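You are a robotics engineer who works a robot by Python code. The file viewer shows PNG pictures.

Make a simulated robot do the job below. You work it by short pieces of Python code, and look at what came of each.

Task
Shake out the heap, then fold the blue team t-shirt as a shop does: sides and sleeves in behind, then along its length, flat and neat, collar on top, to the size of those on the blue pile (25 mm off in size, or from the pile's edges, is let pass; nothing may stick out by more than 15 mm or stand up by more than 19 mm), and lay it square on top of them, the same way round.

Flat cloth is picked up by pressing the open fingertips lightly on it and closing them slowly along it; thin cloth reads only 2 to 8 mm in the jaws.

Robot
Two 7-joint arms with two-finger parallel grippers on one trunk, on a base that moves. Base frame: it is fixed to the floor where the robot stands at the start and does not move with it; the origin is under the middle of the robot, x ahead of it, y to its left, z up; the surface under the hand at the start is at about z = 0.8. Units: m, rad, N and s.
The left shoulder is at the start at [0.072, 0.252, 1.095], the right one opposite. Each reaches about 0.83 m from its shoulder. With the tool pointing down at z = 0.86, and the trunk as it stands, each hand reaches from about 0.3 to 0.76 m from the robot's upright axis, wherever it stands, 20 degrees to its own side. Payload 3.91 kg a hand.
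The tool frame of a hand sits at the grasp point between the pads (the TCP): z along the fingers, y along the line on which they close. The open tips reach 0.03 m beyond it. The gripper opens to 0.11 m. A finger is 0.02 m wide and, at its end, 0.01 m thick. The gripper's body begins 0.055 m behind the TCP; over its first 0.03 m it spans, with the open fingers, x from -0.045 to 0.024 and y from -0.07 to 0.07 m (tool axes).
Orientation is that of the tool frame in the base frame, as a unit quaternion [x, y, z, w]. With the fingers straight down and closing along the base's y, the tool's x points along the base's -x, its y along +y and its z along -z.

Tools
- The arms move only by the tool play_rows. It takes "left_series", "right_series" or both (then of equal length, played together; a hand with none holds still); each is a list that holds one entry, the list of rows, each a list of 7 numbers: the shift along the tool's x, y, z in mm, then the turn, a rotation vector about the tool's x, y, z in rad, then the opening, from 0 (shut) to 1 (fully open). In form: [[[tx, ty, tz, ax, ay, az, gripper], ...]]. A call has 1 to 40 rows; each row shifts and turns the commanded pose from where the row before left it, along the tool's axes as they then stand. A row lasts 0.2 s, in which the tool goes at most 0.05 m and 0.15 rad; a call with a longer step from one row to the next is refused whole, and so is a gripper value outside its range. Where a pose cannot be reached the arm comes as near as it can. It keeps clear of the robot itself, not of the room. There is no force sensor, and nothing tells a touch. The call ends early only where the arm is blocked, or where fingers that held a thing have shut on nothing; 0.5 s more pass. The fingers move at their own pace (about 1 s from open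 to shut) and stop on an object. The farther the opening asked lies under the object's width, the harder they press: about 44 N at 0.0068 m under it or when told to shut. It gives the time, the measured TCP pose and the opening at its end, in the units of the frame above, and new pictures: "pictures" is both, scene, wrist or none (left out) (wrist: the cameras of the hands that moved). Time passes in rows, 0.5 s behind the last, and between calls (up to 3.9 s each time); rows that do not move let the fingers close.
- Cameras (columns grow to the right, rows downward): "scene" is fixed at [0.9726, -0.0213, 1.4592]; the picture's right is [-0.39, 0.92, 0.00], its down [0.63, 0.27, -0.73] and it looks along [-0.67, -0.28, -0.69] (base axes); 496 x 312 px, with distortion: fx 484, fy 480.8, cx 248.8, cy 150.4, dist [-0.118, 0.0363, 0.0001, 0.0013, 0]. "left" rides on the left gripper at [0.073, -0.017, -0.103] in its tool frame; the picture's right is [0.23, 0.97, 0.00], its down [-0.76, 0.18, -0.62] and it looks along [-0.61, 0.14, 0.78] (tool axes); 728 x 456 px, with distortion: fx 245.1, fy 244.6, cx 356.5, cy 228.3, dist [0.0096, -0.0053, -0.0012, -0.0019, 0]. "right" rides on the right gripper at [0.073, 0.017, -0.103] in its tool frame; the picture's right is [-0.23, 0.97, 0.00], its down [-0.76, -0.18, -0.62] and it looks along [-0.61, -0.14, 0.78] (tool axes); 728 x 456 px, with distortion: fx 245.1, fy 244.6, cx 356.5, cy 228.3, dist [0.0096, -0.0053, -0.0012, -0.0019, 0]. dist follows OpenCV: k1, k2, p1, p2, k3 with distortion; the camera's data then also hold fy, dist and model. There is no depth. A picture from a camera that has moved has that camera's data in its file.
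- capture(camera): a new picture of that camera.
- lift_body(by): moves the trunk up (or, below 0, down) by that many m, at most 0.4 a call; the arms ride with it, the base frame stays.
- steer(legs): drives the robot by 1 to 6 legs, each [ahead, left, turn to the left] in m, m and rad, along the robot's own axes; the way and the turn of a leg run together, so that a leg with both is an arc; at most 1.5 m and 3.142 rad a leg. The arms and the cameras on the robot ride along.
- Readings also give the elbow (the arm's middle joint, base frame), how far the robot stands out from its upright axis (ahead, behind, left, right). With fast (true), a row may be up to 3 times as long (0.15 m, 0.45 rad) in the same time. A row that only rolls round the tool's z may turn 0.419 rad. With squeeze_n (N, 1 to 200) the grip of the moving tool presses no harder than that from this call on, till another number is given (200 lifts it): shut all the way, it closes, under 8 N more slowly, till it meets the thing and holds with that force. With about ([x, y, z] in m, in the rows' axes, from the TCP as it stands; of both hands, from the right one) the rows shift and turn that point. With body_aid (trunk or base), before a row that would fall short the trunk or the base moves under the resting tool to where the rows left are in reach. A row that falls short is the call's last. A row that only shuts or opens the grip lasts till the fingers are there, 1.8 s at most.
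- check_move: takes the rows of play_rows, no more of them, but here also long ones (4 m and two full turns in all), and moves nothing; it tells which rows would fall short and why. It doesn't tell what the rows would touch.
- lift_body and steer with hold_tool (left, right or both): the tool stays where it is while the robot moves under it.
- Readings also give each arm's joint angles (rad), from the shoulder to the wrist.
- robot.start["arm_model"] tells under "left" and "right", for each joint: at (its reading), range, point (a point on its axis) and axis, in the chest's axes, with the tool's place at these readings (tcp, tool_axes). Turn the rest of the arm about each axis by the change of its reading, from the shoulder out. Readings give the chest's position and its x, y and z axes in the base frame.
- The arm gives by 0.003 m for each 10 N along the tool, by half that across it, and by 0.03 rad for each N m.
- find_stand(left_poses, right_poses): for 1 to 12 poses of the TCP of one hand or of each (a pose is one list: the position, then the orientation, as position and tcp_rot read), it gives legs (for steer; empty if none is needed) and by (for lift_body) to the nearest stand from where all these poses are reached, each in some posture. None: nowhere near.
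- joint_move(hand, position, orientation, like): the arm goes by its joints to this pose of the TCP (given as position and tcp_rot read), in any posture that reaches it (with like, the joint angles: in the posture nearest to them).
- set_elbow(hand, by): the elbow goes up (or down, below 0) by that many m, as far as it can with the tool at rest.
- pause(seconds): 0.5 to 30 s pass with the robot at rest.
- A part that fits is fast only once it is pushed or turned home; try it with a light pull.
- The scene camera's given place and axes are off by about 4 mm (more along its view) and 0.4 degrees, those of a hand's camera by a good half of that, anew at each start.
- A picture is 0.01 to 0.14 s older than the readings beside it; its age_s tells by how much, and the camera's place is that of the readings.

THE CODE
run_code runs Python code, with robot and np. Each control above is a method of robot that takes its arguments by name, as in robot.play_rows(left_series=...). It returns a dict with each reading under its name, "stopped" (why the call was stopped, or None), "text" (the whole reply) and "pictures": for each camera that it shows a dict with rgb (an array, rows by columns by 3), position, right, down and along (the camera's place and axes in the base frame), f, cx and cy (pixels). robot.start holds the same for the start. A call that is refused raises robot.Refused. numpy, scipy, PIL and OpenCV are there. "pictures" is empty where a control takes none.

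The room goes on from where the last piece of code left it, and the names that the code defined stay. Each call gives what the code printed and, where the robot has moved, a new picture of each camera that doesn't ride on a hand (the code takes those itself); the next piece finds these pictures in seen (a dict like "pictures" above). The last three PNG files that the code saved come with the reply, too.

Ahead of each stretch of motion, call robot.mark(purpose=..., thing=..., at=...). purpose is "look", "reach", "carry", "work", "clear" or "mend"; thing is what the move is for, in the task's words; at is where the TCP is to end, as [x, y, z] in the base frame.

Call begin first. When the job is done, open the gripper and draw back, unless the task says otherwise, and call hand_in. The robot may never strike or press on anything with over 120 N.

Request:
begin()

```text
The code runs in /workdir/runs/start0.
t: 0.0
left_position: [0.4322, -0.0341, 1.0434]
left_tcp_rot: [-0.003, 1.0, 0.0, 0.003]
left_grip_width: 0.11
left_joint angles: [2.311, 0.131, -1.398, 1.646, -1.346, 1.751, -1.585]
left_elbow: [0.397, 0.2659, 1.172]
right_position: [0.4073, -0.3991, 1.0702]
right_tcp_rot: [0.001, 1.0, 0.003, 0.004]
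right_grip_width: 0.11
right_joint angles: [0.332, 2.059, 0.414, 1.984, 2.084, -1.532, 0.557]
right_elbow: [0.1308, -0.54, 1.2541]
trunk travel left (down, up): [-0.36, 0.155]
robot x, y, heading: [0.0009, 0.0019, 0.006]
stands out: [0.49, 0.3, 0.32, 0.62]
chest position: [0.0543, -0.0, 1.1054]
chest axes: [[0.8652, 0.0, -0.5014], [0.0, 1.0, 0.0], [0.5014, 0.0, 0.8652]]
at 0 s; pictures: scene
```

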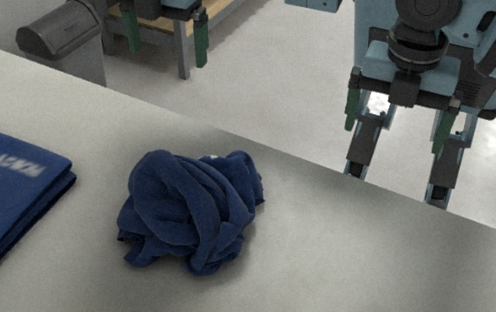

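```python
import json
from PIL import Image
import cv2
s=robot.start
for k,v in s.items():
    if k not in('pictures',): print(k, ':', v)
def save(p,name,scale=1):
    im=Image.fromarray(p['rgb'])
    if scale!=1: im=im.resize((int(im.width*scale),int(im.height*scale)),Image.BICUBIC)
    im.save(name)
P={}
for c in ['scene','left','right']:
    r=robot.capture(camera=c)
    p=r['pictures'][c]; P[c]=p
    print(c,{k:v for k,v in p.items() if k!='rgb'})
    save(p,f'{c}0.png',3 if c=='scene' else 2)
```

```text
stopped : None
text : t: 0.0
left_position: [0.4322, -0.0341, 1.0434]
left_tcp_rot: [-0.003, 1.0, 0.0, 0.003]
left_grip_width: 0.11
left_joint angles: [2.311, 0.131, -1.398, 1.646, -1.346, 1.751, -1.585]
left_elbow: [0.397, 0.2659, 1.172]
right_position: [0.4073, -0.3991, 1.0702]
right_tcp_rot: [0.001, 1.0, 0.003, 0.004]
right_grip_width: 0.11
right_joint angles: [0.332, 2.059, 0.414, 1.984, 2.084, -1.532, 0.557]
right_elbow: [0.1308, -0.54, 1.2541]
trunk travel left (down, up): [-0.36, 0.155]
robot x, y, heading: [0.0009, 0.0019, 0.006]
stands out: [0.49, 0.3, 0.32, 0.62]
chest position: [0.0543, -0.0, 1.1054]
chest axes: [[0.8652, 0.0, -0.5014], [0.0, 1.0, 0.0], [0.5014, 0.0, 0.8652]]
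t : 0.0
left_position : [0.4322, -0.0341, 1.0434]
left_tcp_rot : [-0.003, 1.0, 0.0, 0.003]
left_grip_width : 0.11
left_joint angles : [2.311, 0.131, -1.398, 1.646, -1.346, 1.751, -1.585]
left_elbow : [0.397, 0.2659, 1.172]
right_position : [0.4073, -0.3991, 1.0702]
right_tcp_rot : [0.001, 1.0, 0.003, 0.004]
right_grip_width : 0.11
right_joint angles : [0.332, 2.059, 0.414, 1.984, 2.084, -1.532, 0.557]
right_elbow : [0.1308, -0.54, 1.2541]
trunk travel left (down, up) : [-0.36, 0.155]
robot x, y, heading : [0.0009, 0.0019, 0.006]
stands out : [0.49, 0.3, 0.32, 0.62]
chest position : [0.0543, -0.0, 1.1054]
chest axes : [[0.8652, 0.0, -0.5014], [0.0, 1.0, 0.0], [0.5014, 0.0, 0.8652]]
arm_model : {'left': {'at': [2.31169, 0.13107, -1.39888, 1.6455, -1.346, 1.75039, -1.58458], 'range': [[-1.15192, 2.96706], [-0.40143, 2.56563], [-2.56563, 2.56563], [0.03491, 2.51327], [-2.86234, 2.86234], [-2.00713, 2.00713], [-3.00197, 3.00197]], 'point': [[0.02, 0.182, 0.0], [0.02, 0.252, 0.0], [0.093, 0.2651, 0.0668], [0.2628, 0.2662, 0.2291], [0.2773, 0.1712, 0.2656], [0.2617, -0.0343, 0.2996], [0.2896, -0.0343, 0.2522]], 'axis': [[0.0, -1.0, 0.0], [-0.6749, 0.0, 0.7379], [-0.7316, -0.1307, -0.6691], [0.6815, -0.1697, -0.7119], [0.075, 0.9838, -0.1627], [0.8616, 0.0182, 0.5072], [-0.5073, -0.0004, 0.8618]], 'slides': [False, False, False, False, False, False, False], 'tcp': [0.358, -0.0342, 0.1358], 'tool_axes': [[-0.8618, -0.0045, -0.5073], [-0.0041, 1.0, -0.0019], [0.5073, 0.0004, -0.8618]]}, 'right': {'at': [0.33196, 2.06019, 0.41329, 1.98461, 2.08445, -1.53275, 0.55711], 'range': [[-1.15192, 2.96706], [-0.40143, 2.56563], [-2.56563, 2.56563], [0.03491, 2.51327], [-2.86234, 2.86234], [-2.00713, 2.00713], [-3.00197, 3.00197]], 'point': [[0.02, -0.182, 0.0], [0.02, -0.252, 0.0], [0.0047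, -0.3401, 0.0444], [-0.0085, -0.5401, 0.1669], [0.07, -0.5102, 0.2262], [0.2263, -0.3999, 0.31], [0.2543, -0.3996, 0.2627]], 'axis': [[0.0, -1.0, 0.0], [-0.9454, 0.0, -0.3258], [-0.1532, -0.8826, 0.4444], [-0.6431, 0.4305, 0.6333], [0.7486, 0.5278, 0.4013], [0.4567, -0.8492, 0.2651], [0.5088, 0.0049, -0.8609]], 'slides': [False, False, False, False, False, False, False], 'tcp': [0.323, -0.399, 0.1465], 'tool_axes': [[-0.8609, 0.0009, -0.5088], [-0.0017, 1.0, 0.0047], [0.5088, 0.0049, -0.8609]]}}
scene {'position': array([ 0.9726, -0.0213,  1.4592]), 'right': array([-0.3859,  0.9226,  0.    ]), 'down': array([ 0.6339,  0.2651, -0.7265]), 'along': array([-0.6703, -0.2803, -0.6871]), 'f': 484.0, 'cx': 248.8, 'cy': 150.4, 'fy': 480.8, 'dist': array([-1.18e-01,  3.63e-02,  1.00e-04,  1.30e-03,  0.00e+00]), 'model': 'radial', 'age_s': 0.065}
left {'position': array([ 0.3583, -0.0518,  1.1455]), 'right': array([-2.318e-01,  9.728e-01, -1.000e-04]), 'down': array([0.7574, 0.1805, 0.6275]), 'along': array([ 0.6105,  0.1453, -0.7786]), 'f': 245.1, 'cx': 356.5, 'cy': 228.3, 'fy': 244.6, 'dist': array([ 0.0096, -0.0053, -0.0012, -0.0019,  0.    ]), 'model': 'radial', 'age_s': 0.052}
right {'position': array([ 0.3328, -0.382 ,  1.1725]), 'right': array([0.228 , 0.9736, 0.0071]), 'down': array([ 0.7569, -0.1818,  0.6277]), 'along': array([ 0.6125, -0.1377, -0.7784]), 'f': 245.1, 'cx': 356.5, 'cy': 228.3, 'fy': 244.6, 'dist': array([ 0.0096, -0.0053, -0.0012, -0.0019,  0.    ]), 'model': 'radial', 'age_s': 0.018}
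at 0 s; pictures: scene0.png, left0.png, right0.png
```

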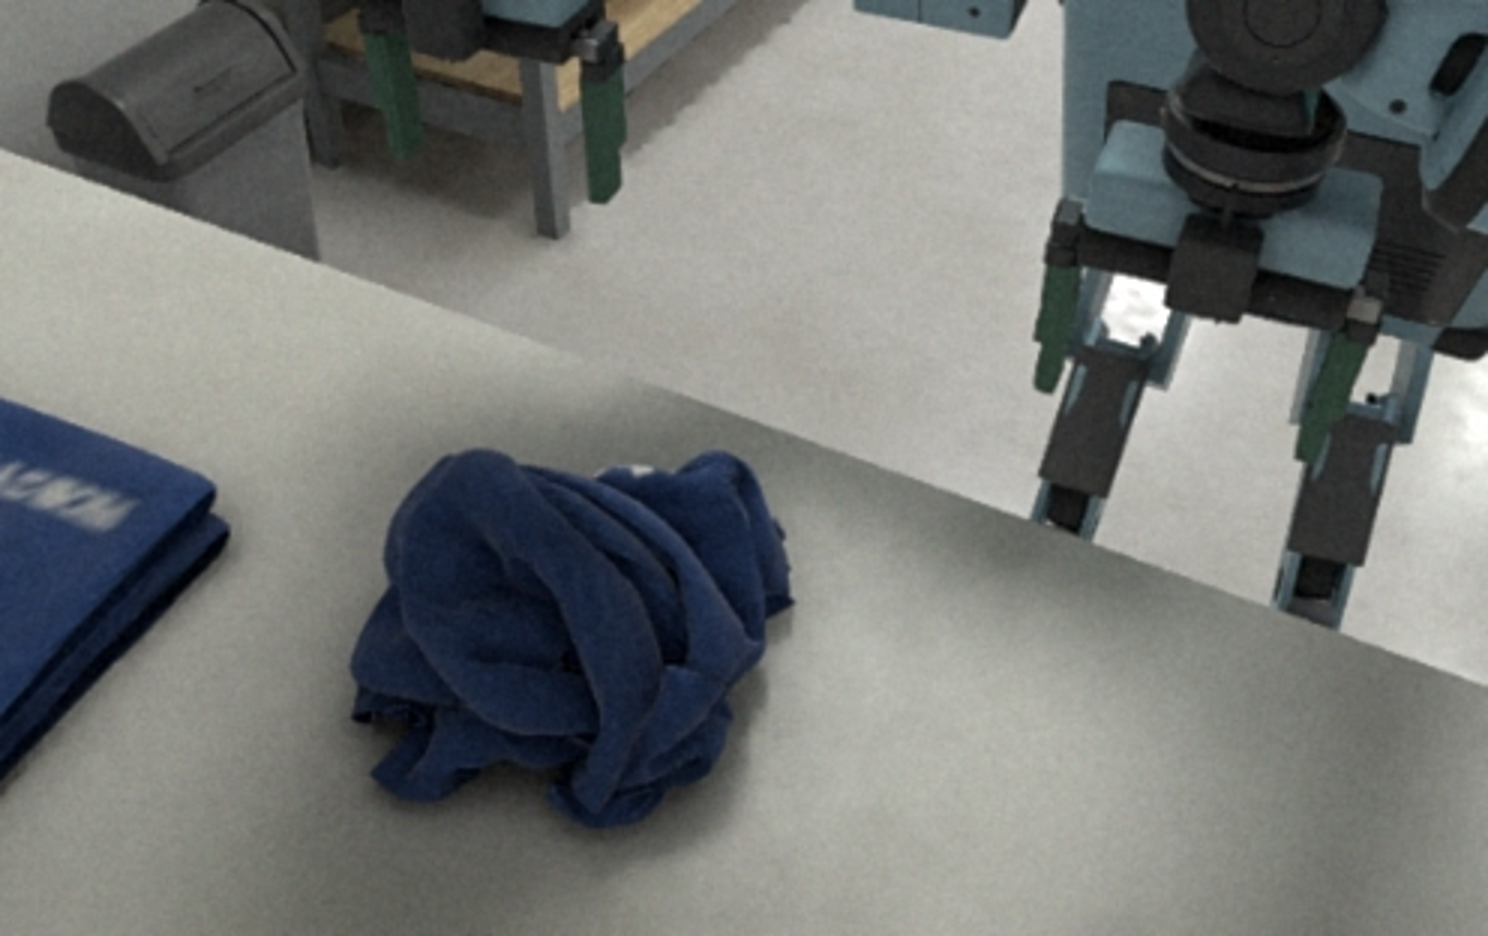

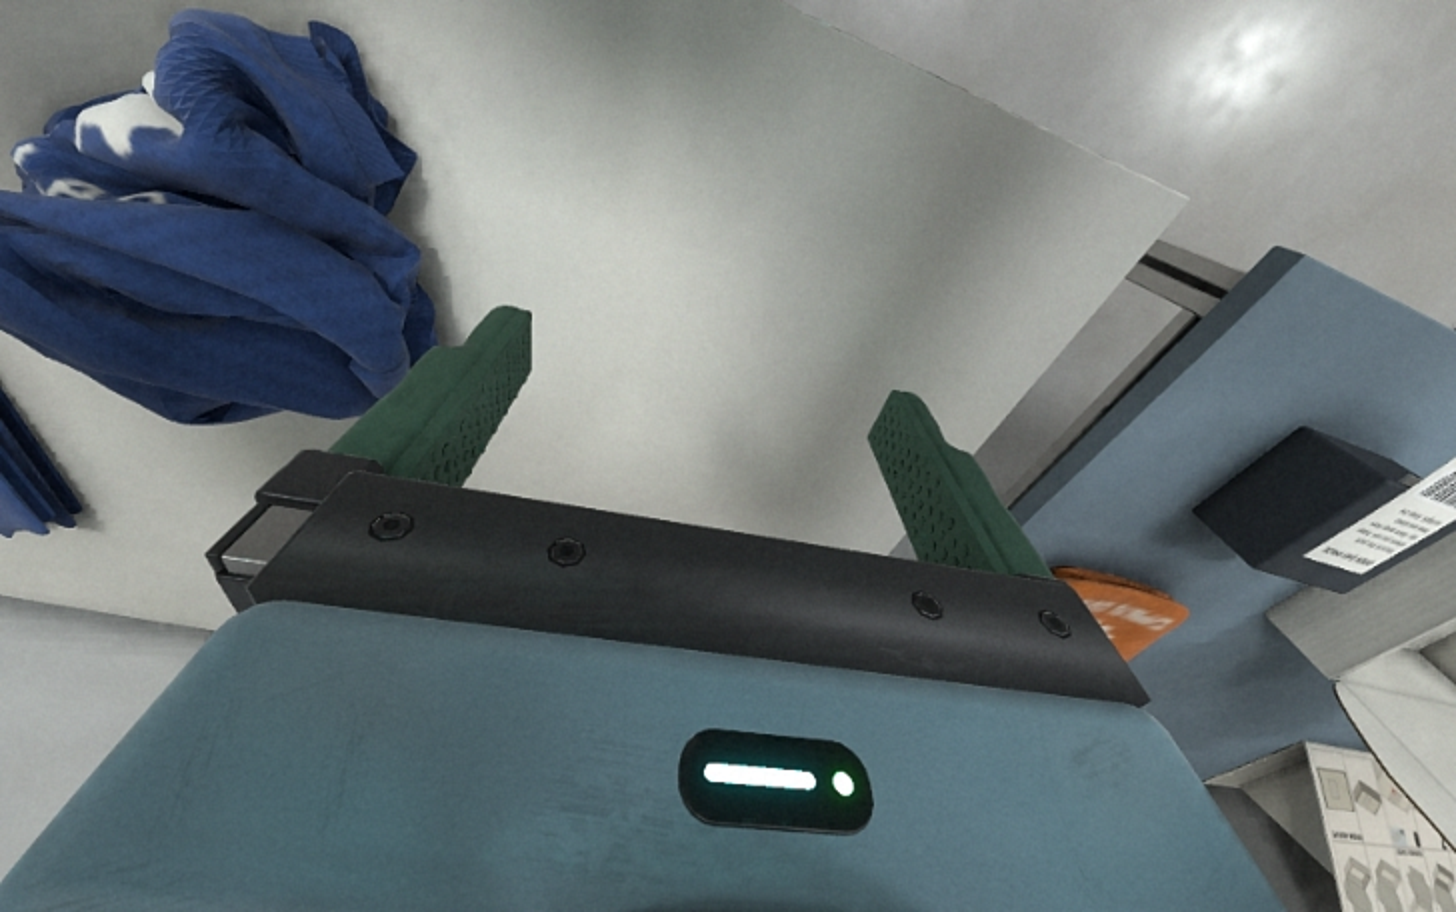

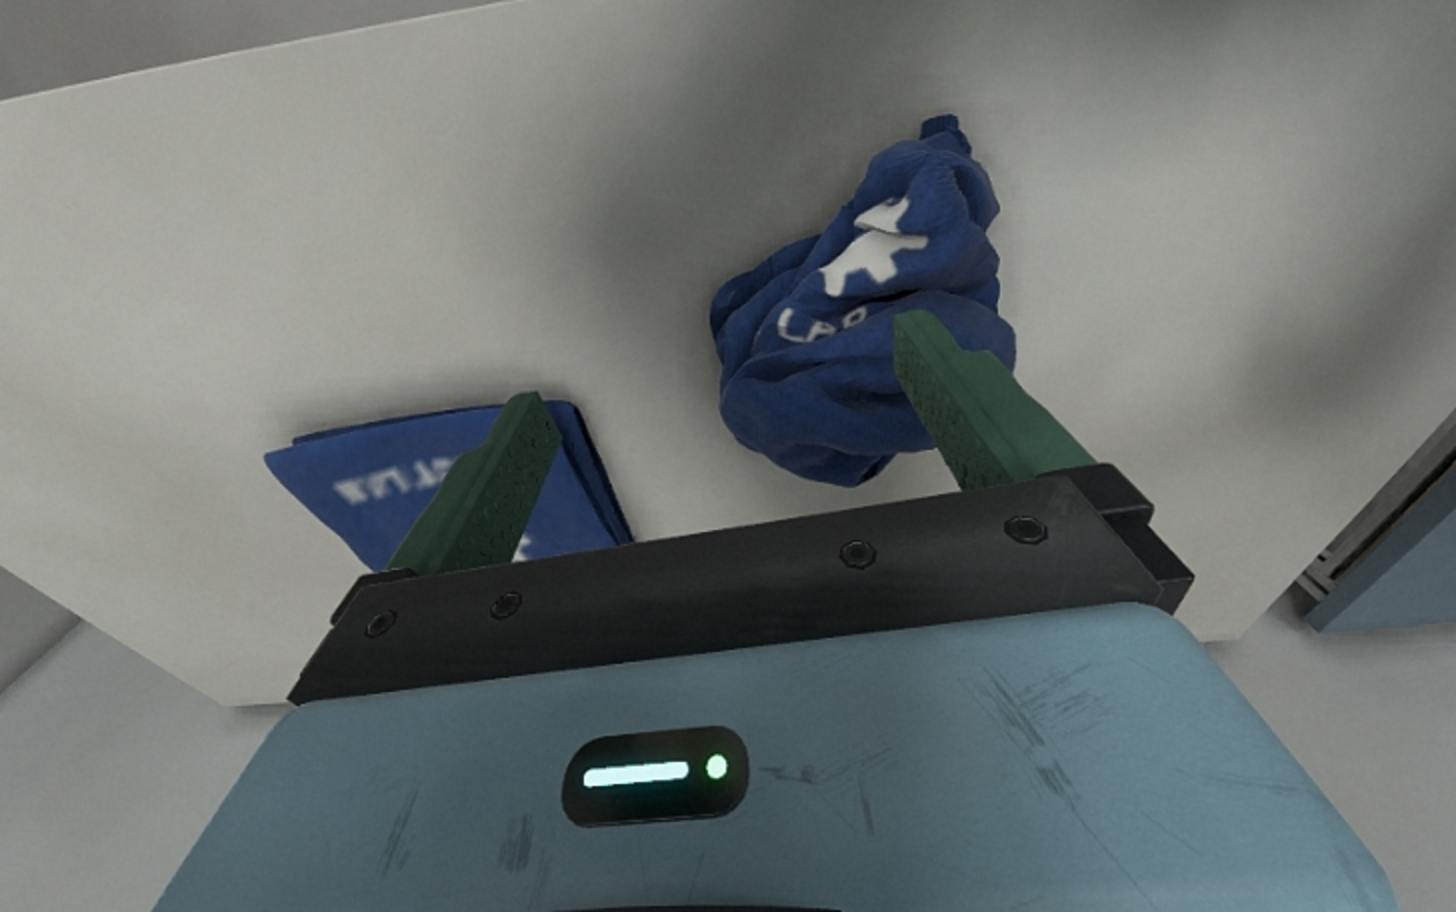

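```python
from scipy.spatial.transform import Rotation as R
def Kof(p): return np.array([[p['f'],0,p['cx']],[0,p.get('fy',p['f']),p['cy']],[0,0,1.]])
def Rof(p): return np.array([p['right'],p['down'],p['along']],float)
def ray(p,uv):
    uv=np.array(uv,float).reshape(-1,1,2)
    n=cv2.undistortPoints(uv,Kof(p),np.array(p['dist'],float)).reshape(-1,2)
    d=np.c_[n,np.ones(len(n))]@Rof(p)
    return d/np.linalg.norm(d,axis=1,keepdims=True)
def bp(p,uv,z=0.8):
    d=ray(p,uv); o=np.array(p['position'])
    t=(z-o[2])/d[:,2]
    return o+d*t[:,None]
def proj(p,X):
    X=np.array(X,float).reshape(-1,3)
    c=(X-np.array(p['position']))@Rof(p).T
    x=c[:,0]/c[:,2]; y=c[:,1]/c[:,2]
    k1,k2,p1,p2,k3=p['dist']
    r2=x*x+y*y; rad=1+k1*r2+k2*r2*r2+k3*r2**3
    xd=x*rad+2*p1*x*y+p2*(r2+2*x*x); yd=y*rad+p1*(r2+2*y*y)+2*p2*x*y
    uv=np.c_[xd*p['f']+p['cx'],yd*p.get('fy',p['f'])+p['cy']]
    bad=(c[:,2]<=0.01)|(r2>(3.6 if p['f']<300 else 0.8))
    uv[bad]=-1000
    return uv
def tri(obs):
    A=np.zeros((3,3));b=np.zeros(3)
    rs=[]
    for p,uv in obs:
        d=ray(p,uv)[0];o=np.array(p['position']);M=np.eye(3)-np.outer(d,d);A+=M;b+=M@o;rs.append((M,o))
    X=np.linalg.solve(A,b)
    return X,[float(np.linalg.norm(M@(X-o))) for M,o in rs]
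def ortho(p,z=0.8,xr=(0.1,1.1),yr=(-0.9,0.7),res=0.001,grid=True,gain=1.0):
    # picture: up = +x, left = +y (as the robot sees it)
    xs=np.arange(xr[1],xr[0],-res); ys=np.arange(yr[1],yr[0],-res)
    Xg,Yg=np.meshgrid(xs,ys,indexing='ij')
    uv=proj(p,np.c_[Xg.ravel(),Yg.ravel(),np.full(Xg.size,z)]).astype(np.float32)
    im=cv2.remap(p['rgb'],uv[:,0].reshape(Xg.shape),uv[:,1].reshape(Xg.shape),cv2.INTER_CUBIC)
    if gain!=1: im=(255*(im/255.)**(1/gain)).astype(np.uint8)
    im=np.ascontiguousarray(im)
    if grid:
        st=0.1 if res>=0.0009 else 0.05
        ov=im.copy()
        for x in np.arange(np.ceil(xr[0]/st)*st,xr[1],st):
            r=int(round((xr[1]-x)/res)); cv2.line(ov,(0,r),(im.shape[1],r),(255,255,0),1); cv2.putText(im,f'{x:.2f}',(2,r-2),0,0.45,(255,60,60),1); cv2.putText(ov,f'{x:.2f}',(2,r-2),0,0.45,(255,60,60),1)
        for y in np.arange(np.ceil(yr[0]/st)*st,yr[1],st):
            c=int(round((yr[1]-y)/res)); cv2.line(ov,(c,0),(c,im.shape[0]),(255,255,0),1); cv2.putText(im,f'{y:.2f}',(c+2,12),0,0.45,(255,60,60),1); cv2.putText(ov,f'{y:.2f}',(c+2,12),0,0.45,(255,60,60),1)
        im=cv2.addWeighted(im,0.7,ov,0.3,0)
    return im
def sv(im,name): Image.fromarray(im).save(name)
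for c in P: sv(ortho(P[c],xr=(0.1,1.3),yr=(-1.1,0.9),res=0.0014),f'o_{c}.png')
```

```text
at 0 s; pictures: o_scene.png, o_left.png, o_right.png
```

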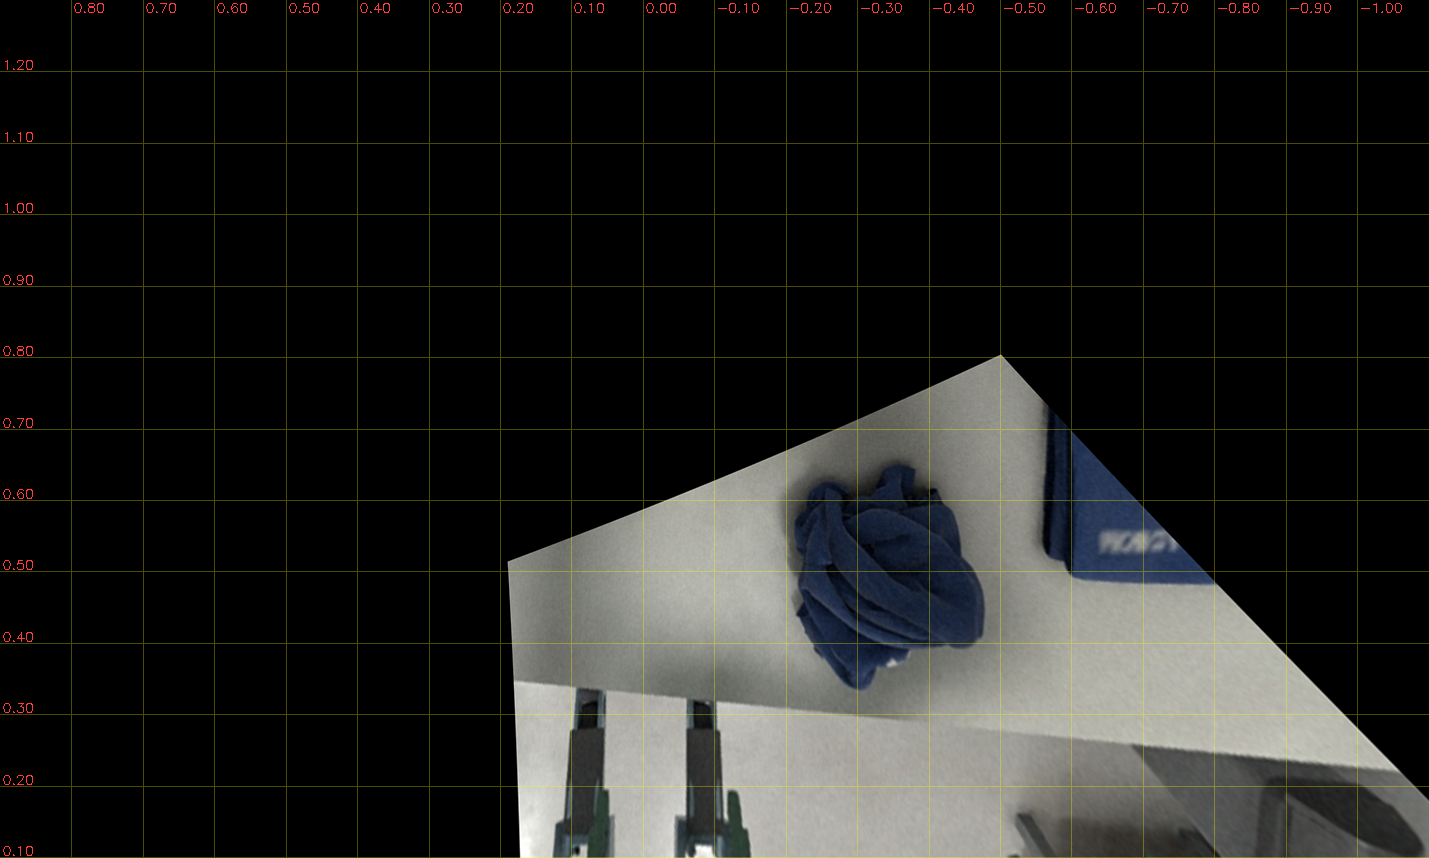

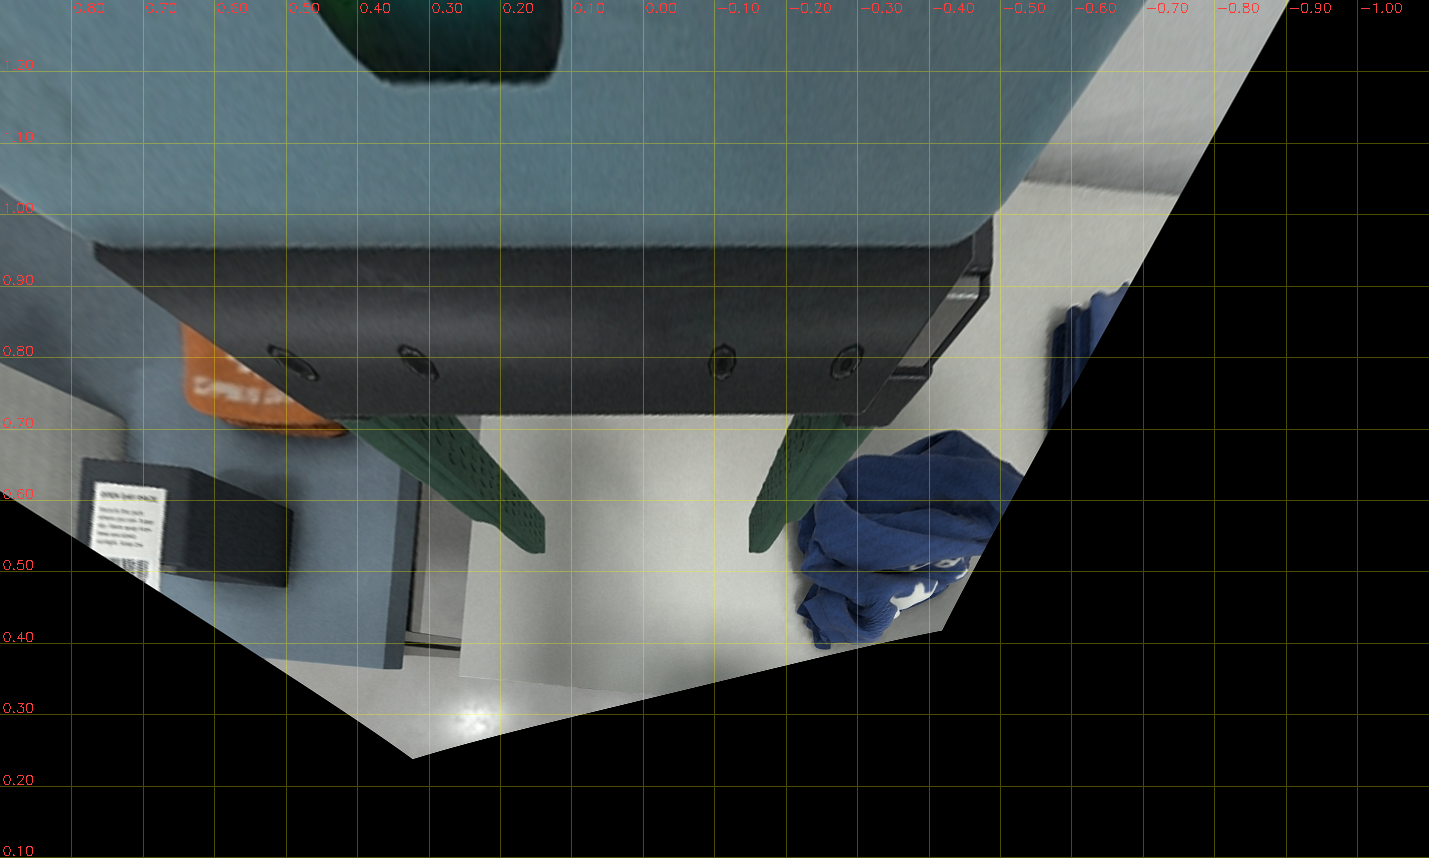

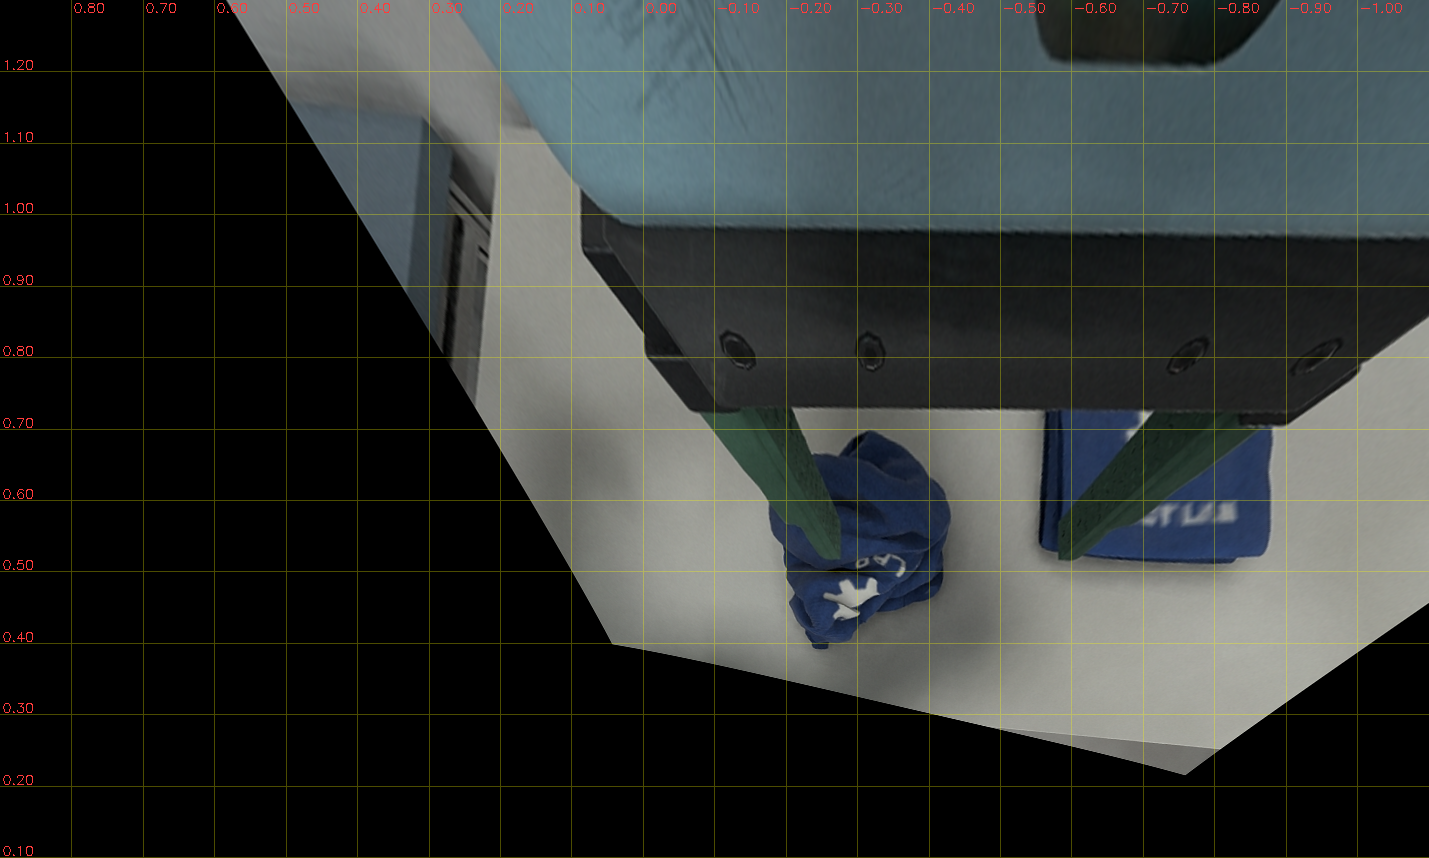

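```python
def crop(p,box,scale,gain=1.6,name=None):
    im=p['rgb'][box[1]:box[3],box[0]:box[2]]
    im=(255*(im/255.)**(1/gain)).astype(np.uint8)
    im=cv2.resize(im,None,fx=scale,fy=scale,interpolation=cv2.INTER_CUBIC)
    st=20 if scale>=3.5 else 50
    for u in range(-(-box[0]//st)*st,box[2],st):
        c=int((u-box[0]+0.5)*scale); cv2.line(im,(c,0),(c,8),(255,0,0),1); cv2.putText(im,str(u),(c+2,18),0,0.4,(255,0,0),1)
    for v in range(-(-box[1]//st)*st,box[3],st):
        r=int((v-box[1]+0.5)*scale); cv2.line(im,(0,r),(8,r),(255,0,0),1); cv2.putText(im,str(v),(10,r+4),0,0.4,(255,0,0),1)
    if name: sv(im,name)
    return im
def avg(cam,n=6):
    ps=[robot.capture(camera=cam)['pictures'][cam] for _ in range(n)]
    p=dict(ps[-1]); p['rgb']=np.mean([q['rgb'].astype(float) for q in ps],0).round().astype(np.uint8)
    print(cam,'noise',np.std([q['rgb'].astype(float) for q in ps],0).mean())
    return p
for c in P: P[c]=avg(c,4)
crop(P['scene'],(100,135,280,290),6,1.9,'a.png');crop(P['left'],(0,0,240,230),4.5,1.7,'b.png');crop(P['right'],(340,45,530,255),5,1.9,'c.png')
print(robot.capture(camera='scene')['text'])
```

```text
scene noise 1.8624425159268223
left noise 2.7714167393038402
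right noise 6.20987612623669
taken
at 0 s; pictures: a.png, b.png, c.png
```

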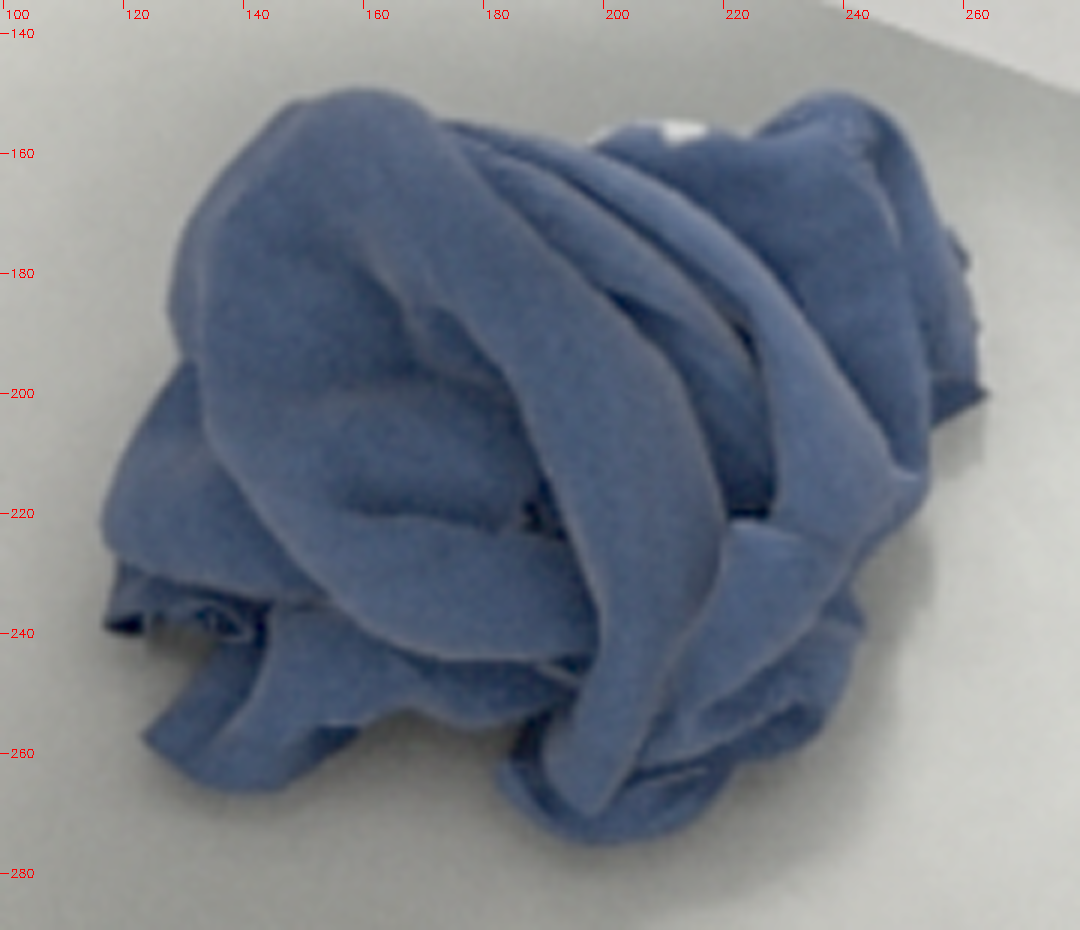

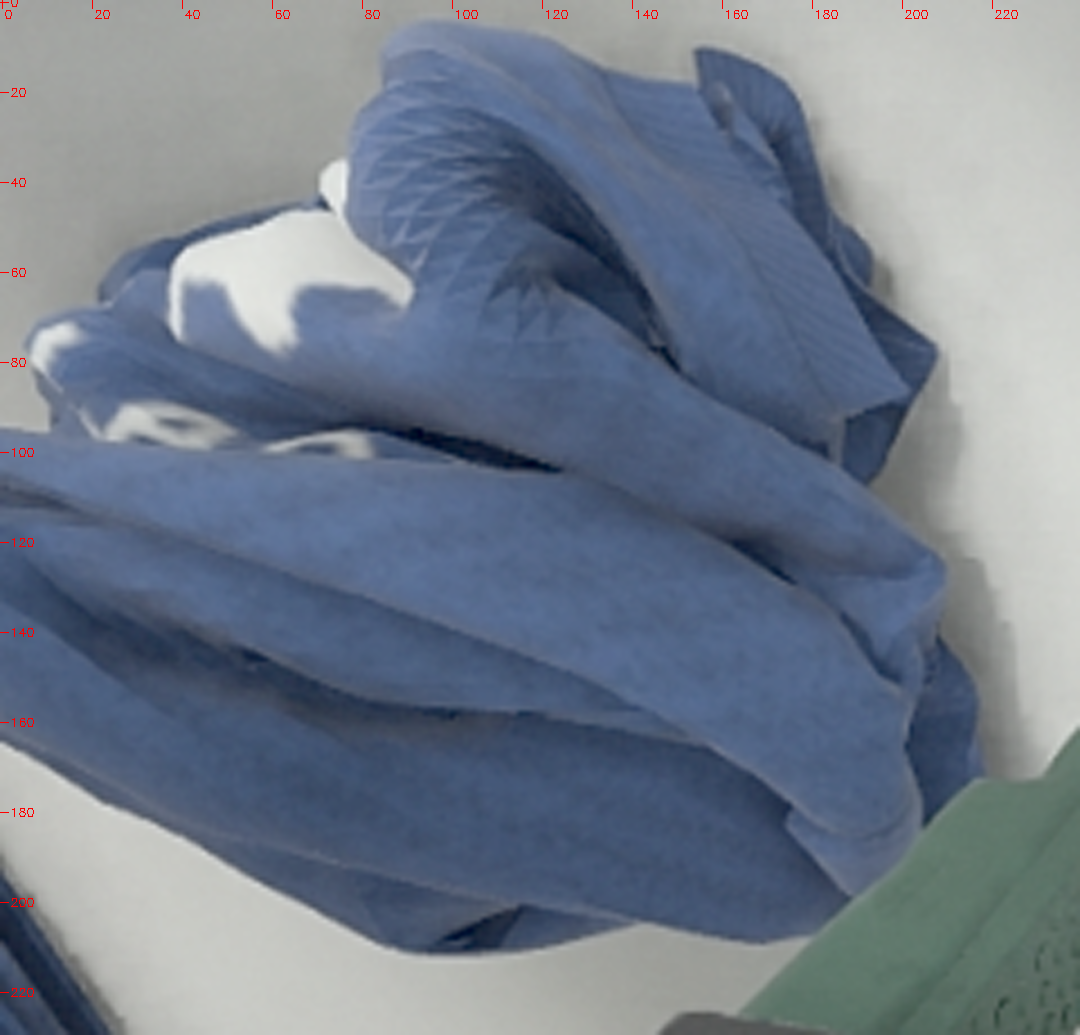

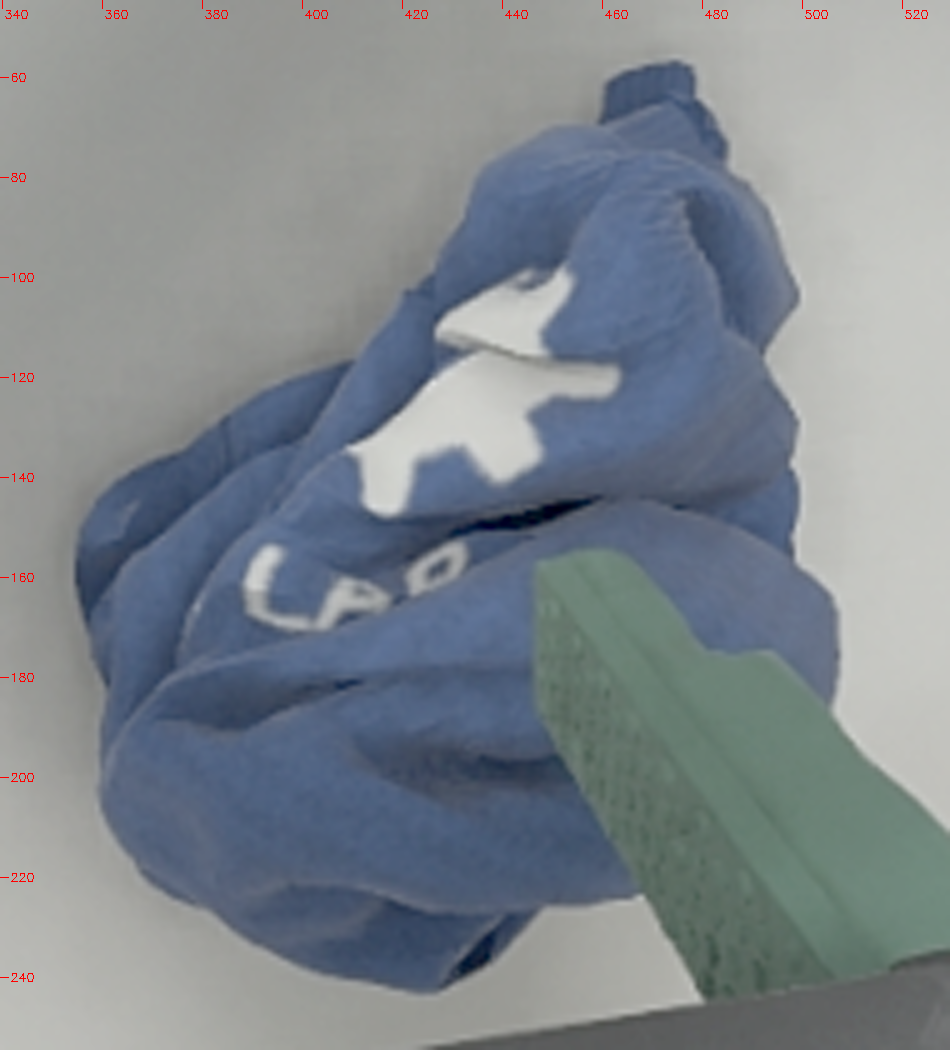

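```python
for nm,obs in {'collar corner A':[(P['left'],(200.5,85.5)),(P['right'],(499,103))],
 'collar low corner':[(P['left'],(207.5,77)),(P['scene'],(264,200))],
 'collar tip':[(P['left'],(154,10.5)),(P['right'],(461,62))],
 'gear tooth':[(P['left'],(62,77)),(P['right'],(439,141))],
 'gear tooth2':[(P['left'],(90,66)),(P['right'],(463,121))],
 'bump':[(P['left'],(209,126)),(P['scene'],(253,214))],
 'flap':[(P['left'],(174,181.5)),(P['scene'],(221,221.5))],
 }.items():
    X,e=tri(obs); print(nm,X.round(3),np.round(e,4))
# table near edge by two cameras
for z in (0.79,0.8,0.81):
    a=bp(P['scene'],[(0,50),(106,87),(344,172.5),(495,228)],z); b=bp(P['right'],[(0,50),(255,0)],z); c=bp(P['left'],[(594,99),(395,0)],z)
    print(z,a[:,:2].round(4).tolist(),b[:,:2].round(4).tolist(),c[:,:2].round(4).tolist())
qd=[0,1,0,0]
for x in (0.7,0.75,0.8,0.85,0.9,1.0):
    r=robot.find_stand(left_poses=[[x,0.25,0.83]+qd],right_poses=[[x,-0.25,0.83]+qd]); print(x,r['text'])
```

```text
collar corner A [ 0.449 -0.215  0.821] [0.0004 0.0004]
collar low corner [ 0.442 -0.214  0.804] [0.0001 0.0001]
collar tip [ 0.393 -0.259  0.804] [0.0006 0.0006]
gear tooth [ 0.455 -0.308  0.881] [0.0004 0.0004]
gear tooth2 [ 0.439 -0.28   0.879] [0.0001 0.0001]
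bump [ 0.494 -0.212  0.822] [0.0017 0.0017]
flap [ 0.558 -0.242  0.865] [0.0002 0.0002]
0.79 [[0.2124, -1.0707], [0.2472, -0.6923], [0.3065, -0.101], [0.3373, 0.1839]] [[0.2495, -0.8186], [0.2821, -0.4853]] [[0.3541, 0.2668], [0.3248, -0.0174]]
0.8 [[0.2237, -1.055], [0.258, -0.6823], [0.3165, -0.0998], [0.3468, 0.1808]] [[0.2517, -0.8072], [0.2834, -0.4826]] [[0.3542, 0.2578], [0.3258, -0.0184]]
0.81 [[0.2351, -1.0393], [0.2689, -0.6723], [0.3264, -0.0987], [0.3563, 0.1778]] [[0.2539, -0.7958], [0.2847, -0.4799]] [[0.3544, 0.2489], [0.3267, -0.0194]]
0.7 legs: [[0.15, -0.075, 0.0]]
by: 0.0
0.75 legs: [[0.225, -0.075, 0.0]]
by: 0.0
0.8 legs: [[0.225, -0.075, 0.0]]
by: 0.0
0.85 legs: [[0.225, -0.075, 0.0]]
by: 0.0
0.9 legs: [[0.3, -0.15, 0.0]]
by: 0.1
1.0 legs: None
by: None
at 0 s; pictures: scene
```

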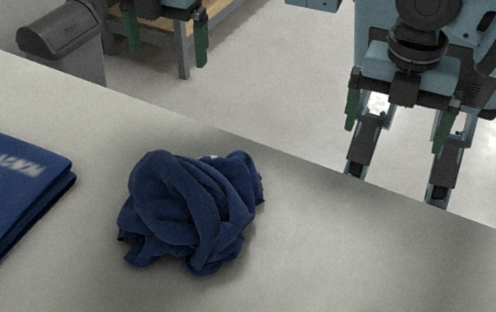

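```python
from scipy.spatial.transform import Slerp
from scipy.optimize import least_squares
AM=robot.start['arm_model']
S=dict(robot.start)
def upd(r):
    global S
    for k,v in r.items():
        if k not in('pictures',): S[k]=v
    return r
def chest(): return np.array(S['chest position']),np.array(S['chest axes']).T
def fk(h,q,ch=None,full=False):
    m=AM[h]; Rm=np.eye(3); t=np.zeros(3); pts=[]
    for i in range(7):
        a=np.array(m['axis'][i]); a/=np.linalg.norm(a); p=np.array(m['point'][i])
        pts.append(Rm@p+t)
        Ri=R.from_rotvec(a*(q[i]-m['at'][i])).as_matrix()
        t=Rm@(p-Ri@p)+t; Rm=Rm@Ri
    pos=Rm@np.array(m['tcp'])+t; rot=Rm@np.array(m['tool_axes']).T
    c,C=ch if ch is not None else chest()
    if full: return c+C@pos,C@rot,np.array([c+C@p for p in pts])
    return c+C@pos,C@rot
for h in('left','right'):
    p,r,pts=fk(h,S[h+'_joint angles'],full=True); print(p.round(4),R.from_matrix(r).as_quat().round(3)); print(pts.round(3))
def ik(h,pos,rot,q0=None,ch=None,w=0.002):
    lo,hi=np.array(AM[h]['range']).T
    q0=np.array(S[h+'_joint angles'] if q0 is None else q0); q0=np.clip(q0,lo+0.031,hi-0.031)
    def f(q):
        p,r=fk(h,q,ch); return np.r_[p-pos,0.2*R.from_matrix(r@rot.T).as_rotvec(),w*(q-q0)]
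    s=least_squares(f,q0,bounds=(lo+0.03,hi-0.03),max_nfev=60)
    return s.x,np.linalg.norm(s.fun[:6])
RD=R.from_quat([0,1,0,0]).as_matrix()
def ori(yaw=0,tilt=0,tdir=None,roll=0):
    """fingers down, hand turned by yaw (deg) about z; tilt: fingertips lean toward direction tdir (deg, default yaw)"""
    tdir=yaw if tdir is None else tdir
    ax=np.array([np.sin(np.radians(tdir)),-np.cos(np.radians(tdir)),0])
    return R.from_rotvec(ax*np.radians(tilt)).as_matrix()@R.from_euler('z',yaw,degrees=True).as_matrix()@RD@R.from_euler('z',roll,degrees=True).as_matrix()
print(ori(0,30).round(2))
def pose(h): return np.array(S[h+'_position'],float),R.from_quat(S[h+'_tcp_rot']).as_matrix()
def rel(p0,R0,p1,R1): return list((R0.T@(p1-p0))*1000)+list(R.from_matrix(R0.T@R1).as_rotvec())
for x,y,t in [(0.7,-0.25,0),(0.75,-0.25,0),(0.8,-0.25,30),(0.85,-0.25,45),(0.9,-0.25,45),(0.9,-0.25,60)]:
    p0,R0=pose('right')
    r=robot.check_move(right_series=[[rel(p0,R0,np.array([x,y,0.83]),ori(0,t))+[1.0]]]); print(x,y,t,r['text'], ik('right',np.array([x,y,0.83]),ori(0,t))[1].round(4))
```

```text
[ 0.4319 -0.0342  1.0434] [-0.002  1.     0.     0.003]
[[ 0.072  0.182  1.095]
 [ 0.072  0.252  1.095]
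 [ 0.168  0.265  1.116]
 [ 0.397  0.266  1.172]
 [ 0.427  0.171  1.196]
 [ 0.431 -0.034  1.233]
 [ 0.431 -0.034  1.178]]
[ 0.4075 -0.3991  1.0703] [0.001 1.    0.003 0.005]
[[ 0.072 -0.182  1.095]
 [ 0.072 -0.252  1.095]
 [ 0.081 -0.34   1.141]
 [ 0.131 -0.54   1.254]
 [ 0.228 -0.51   1.266]
 [ 0.406 -0.4    1.26 ]
 [ 0.406 -0.4    1.205]]
[[-0.87  0.    0.5 ]
 [ 0.    1.    0.  ]
 [-0.5   0.   -0.87]]
0.7 -0.25 0 right hand would fall short: row 1 (row 1: joint 2 at its end (1 is at the shoulder); short by 0.076 m and 0.0 rad; another posture of the arm reaches the last pose; with body_aid the robot looks for a place from which the rows are in reach) 0.0533
0.75 -0.25 0 right hand would fall short: row 1 (row 1: joint 2 at its end (1 is at the shoulder); short by 0.128 m and 0.0 rad; no clear posture reaches the last pose from here; it does with the base 0.1 m ahead and 0.0 to the left; it does with the tool turned by [0.0, -0.524, 0.0] rad about the base axes; with body_aid the robot looks for a place from which the rows are in reach) 0.087
0.8 -0.25 30 right hand would fall short: row 1 (row 1: joint 1, 2 at its end (1 is at the shoulder); short by 0.096 m and 0.105 rad; another posture of the arm reaches the last pose; with body_aid the robot looks for a place from which the rows are in reach) 0.0671
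0.85 -0.25 45 right hand would fall short: row 1 (row 1: joint 1, 2 at its end (1 is at the shoulder); short by 0.113 m and 0.157 rad; the last pose is in reach with the trunk moved by -0.05 m; with body_aid the robot looks for a place from which the rows are in reach) 0.0877
0.9 -0.25 45 right hand would fall short: row 1 (row 1: joint 2 at its end (1 is at the shoulder); short by 0.172 m and 0.227 rad; no clear posture reaches the last pose from here; it does with the base 0.1 m ahead and 0.0 to the left and the trunk moved by -0.15; with body_aid the robot looks for a place from which the rows are in reach) 0.1293
0.9 -0.25 60 right hand would fall short: row 1 (row 1: joint 1, 2 at its end (1 is at the shoulder); short by 0.138 m and 0.262 rad; the last pose is in reach with the trunk moved by -0.15 m; with body_aid the robot looks for a place from which the rows are in reach) 0.1204
at 0 s; pictures: scene
```

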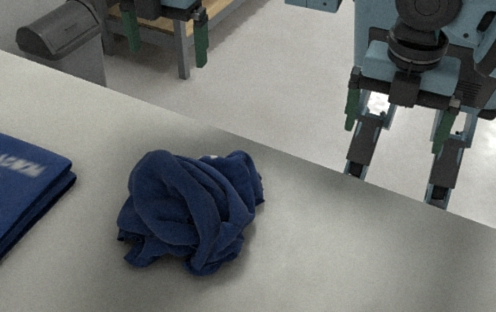

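```python
G={'left':1.0,'right':1.0}
CMD={}
LOG=[]
def mkrows(L=None,Rr=None,step=0.045,rstep=0.13,ns=None,start=None):
    W={h:w for h,w in(('left',L),('right',Rr)) if w is not None}
    cur={h:(*(start[h] if start and h in start else pose(h)),G[h]) for h in W}
    rows={h:[] for h in W}; nseg=len(next(iter(W.values())))
    for i in range(nseg):
        tg={}
        for h in W:
            w=W[h][i] or (None,None,None)
            tg[h]=(cur[h][0] if w[0] is None else np.array(w[0],float),cur[h][1] if w[1] is None else w[1],cur[h][2] if w[2] is None else w[2])
        st=step[i] if hasattr(step,'__len__') else step
        n=1
        for h in W:
            n=max(n,int(np.ceil(np.linalg.norm(tg[h][0]-cur[h][0])/st-1e-6)),int(np.ceil(R.from_matrix(cur[h][1].T@tg[h][1]).magnitude()/rstep-1e-6)))
        if ns is not None and ns[i]: n=max(n,ns[i])
        for h in W:
            p0,R0,g0=cur[h];p1,R1,g1=tg[h]; rv=R.from_matrix(R0.T@R1).as_rotvec(); pp,Rp=p0,R0
            for k in range(1,n+1):
                s=k/n; p=p0+(p1-p0)*s; Rk=R0@R.from_rotvec(rv*s).as_matrix()
                rows[h].append([float(x) for x in rel(pp,Rp,p,Rk)]+[float(np.clip(g0+(g1-g0)*s,0,1))]); pp,Rp=p,Rk
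            cur[h]=tg[h]
    return rows,cur
def status(r=None):
    if r is not None and r.get('stopped'): print('STOPPED',r['stopped'])
    for h in('left','right'):
        e=''
        if h in CMD: e=' err mm %s rot %.3f'%(((pose(h)[0]-CMD[h][0])*1000).round(1),R.from_matrix(pose(h)[1].T@CMD[h][1]).magnitude())
        print(h,S[h+'_position'],'w',S[h+'_grip_width'],'q',np.round(S[h+'_joint angles'],2).tolist(),'elb',S[h+'_elbow'],e)
    print('t',S['t'],'chest',S['chest position'],'base',S['robot x, y, heading'])
def check(L=None,Rr=None,**kw):
    rows,cur=mkrows(L,Rr,**kw); n=len(next(iter(rows.values())))
    r=robot.check_move(**{h+'_series':[rows[h]] for h in rows}); print(n,'rows:',r['text']); return r
def go(L=None,Rr=None,extra={},quiet=False,**kw):
    rows,cur=mkrows(L,Rr,**kw); n=len(next(iter(rows.values())))
    for i in range(0,n,40):
        r=upd(robot.play_rows(**{h+'_series':[rows[h][i:i+40]] for h in rows},**extra))
        if r['stopped']: break
    for h in rows: G[h]=cur[h][2]; CMD[h]=cur[h][:2]
    if not quiet: print(n,'rows'); status(r)
    if r['stopped'] or 'short' in r['text']: print(r['text'][-700:])
    return r
def cap(cam,n=1):
    if n>1:
        ps=[robot.capture(camera=cam)['pictures'][cam] for _ in range(n)]
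        p=dict(ps[-1]); p['rgb']=np.mean([q['rgb'].astype(float) for q in ps],0).round().astype(np.uint8)
    else: p=robot.capture(camera=cam)['pictures'][cam]
    P[cam]=p; LOG.append((cam,S['t'],p)); return p
def show(p,name,scale=2,gain=1.5,flip=False):
    im=crop(p,(0,0,p['rgb'].shape[1],p['rgb'].shape[0]),scale,gain)
    if flip: im=im[::-1,::-1]
    sv(np.ascontiguousarray(im),name)
P0=dict(P)
L=[([0.44,-0.21,0.94],ori(0),0.6)]; Rr=[([0.20,-0.55,1.07],ori(0),1.0)]
check(L,Rr)
```

```text
6 rows: left hand would fall short: row 5, 6 (row 5: the arm would meet the robot's body; short by 0.028 m and 0.0 rad; no clear posture reaches the last pose from here; it does with the base -0.071 m ahead and -0.071 to the left; it does with the tool turned by [-0.262, 0.0, 0.0] rad about the base axes; with body_aid the robot looks for a place from which the rows are in reach)
at 0 s; pictures: scene
```

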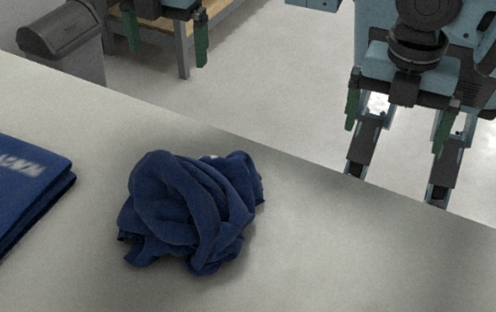

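```python
TH=-0.096
U=np.array([np.cos(TH),np.sin(TH),0]); V=np.array([-np.sin(TH),np.cos(TH),0]); Z=np.array([0,0,1.])
def T(u,v,z): return U*u+V*v+Z*z
def toT(p): p=np.array(p); return np.stack([p@U,p@V,p@Z],-1)
robot.mark(purpose='reach',thing='blue team t-shirt (collar in the heap)',at=[0.445,-0.22,0.83])
r=upd(robot.steer(legs=[[-0.008,-0.165,-0.102]])); status(r); print(r['text'])
show(cap('left',2),'a.png'); show(cap('right',3),'b.png')
```

```text
left [0.4096, -0.2397, 1.0435] w 0.11 q [2.31, 0.13, -1.4, 1.65, -1.35, 1.75, -1.58] elb [0.4049, 0.0628, 1.172] 
right [0.3469, -0.6, 1.0701] w 0.11 q [0.33, 2.06, 0.41, 1.98, 2.08, -1.53, 0.56] elb [0.0571, -0.7109, 1.254] 
t 2.4 chest [0.0373, -0.1665, 1.1054] base [-0.0179, -0.1603, -0.102]
t: 2.4
left_position: [0.4096, -0.2397, 1.0435]
left_tcp_rot: [0.05, 0.999, 0.0, 0.003]
left_grip_width: 0.11
left_joint angles: [2.313, 0.131, -1.398, 1.646, -1.346, 1.751, -1.585]
left_elbow: [0.4049, 0.0628, 1.172]
right_position: [0.3469, -0.6, 1.0701]
right_tcp_rot: [0.052, 0.999, 0.002, 0.004]
right_grip_width: 0.11
right_joint angles: [0.332, 2.059, 0.414, 1.984, 2.084, -1.532, 0.557]
right_elbow: [0.0571, -0.7109, 1.254]
trunk travel left (down, up): [-0.36, 0.155]
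robot x, y, heading: [-0.0179, -0.1603, -0.102]
stands out: [0.49, 0.3, 0.32, 0.62]
chest position: [0.0373, -0.1665, 1.1054]
chest axes: [[0.8606, -0.0895, -0.5014], [0.1037, 0.9946, 0.0003], [0.4986, -0.0523, 0.8652]]
at 2 s; pictures: scene, a.png, b.png
```

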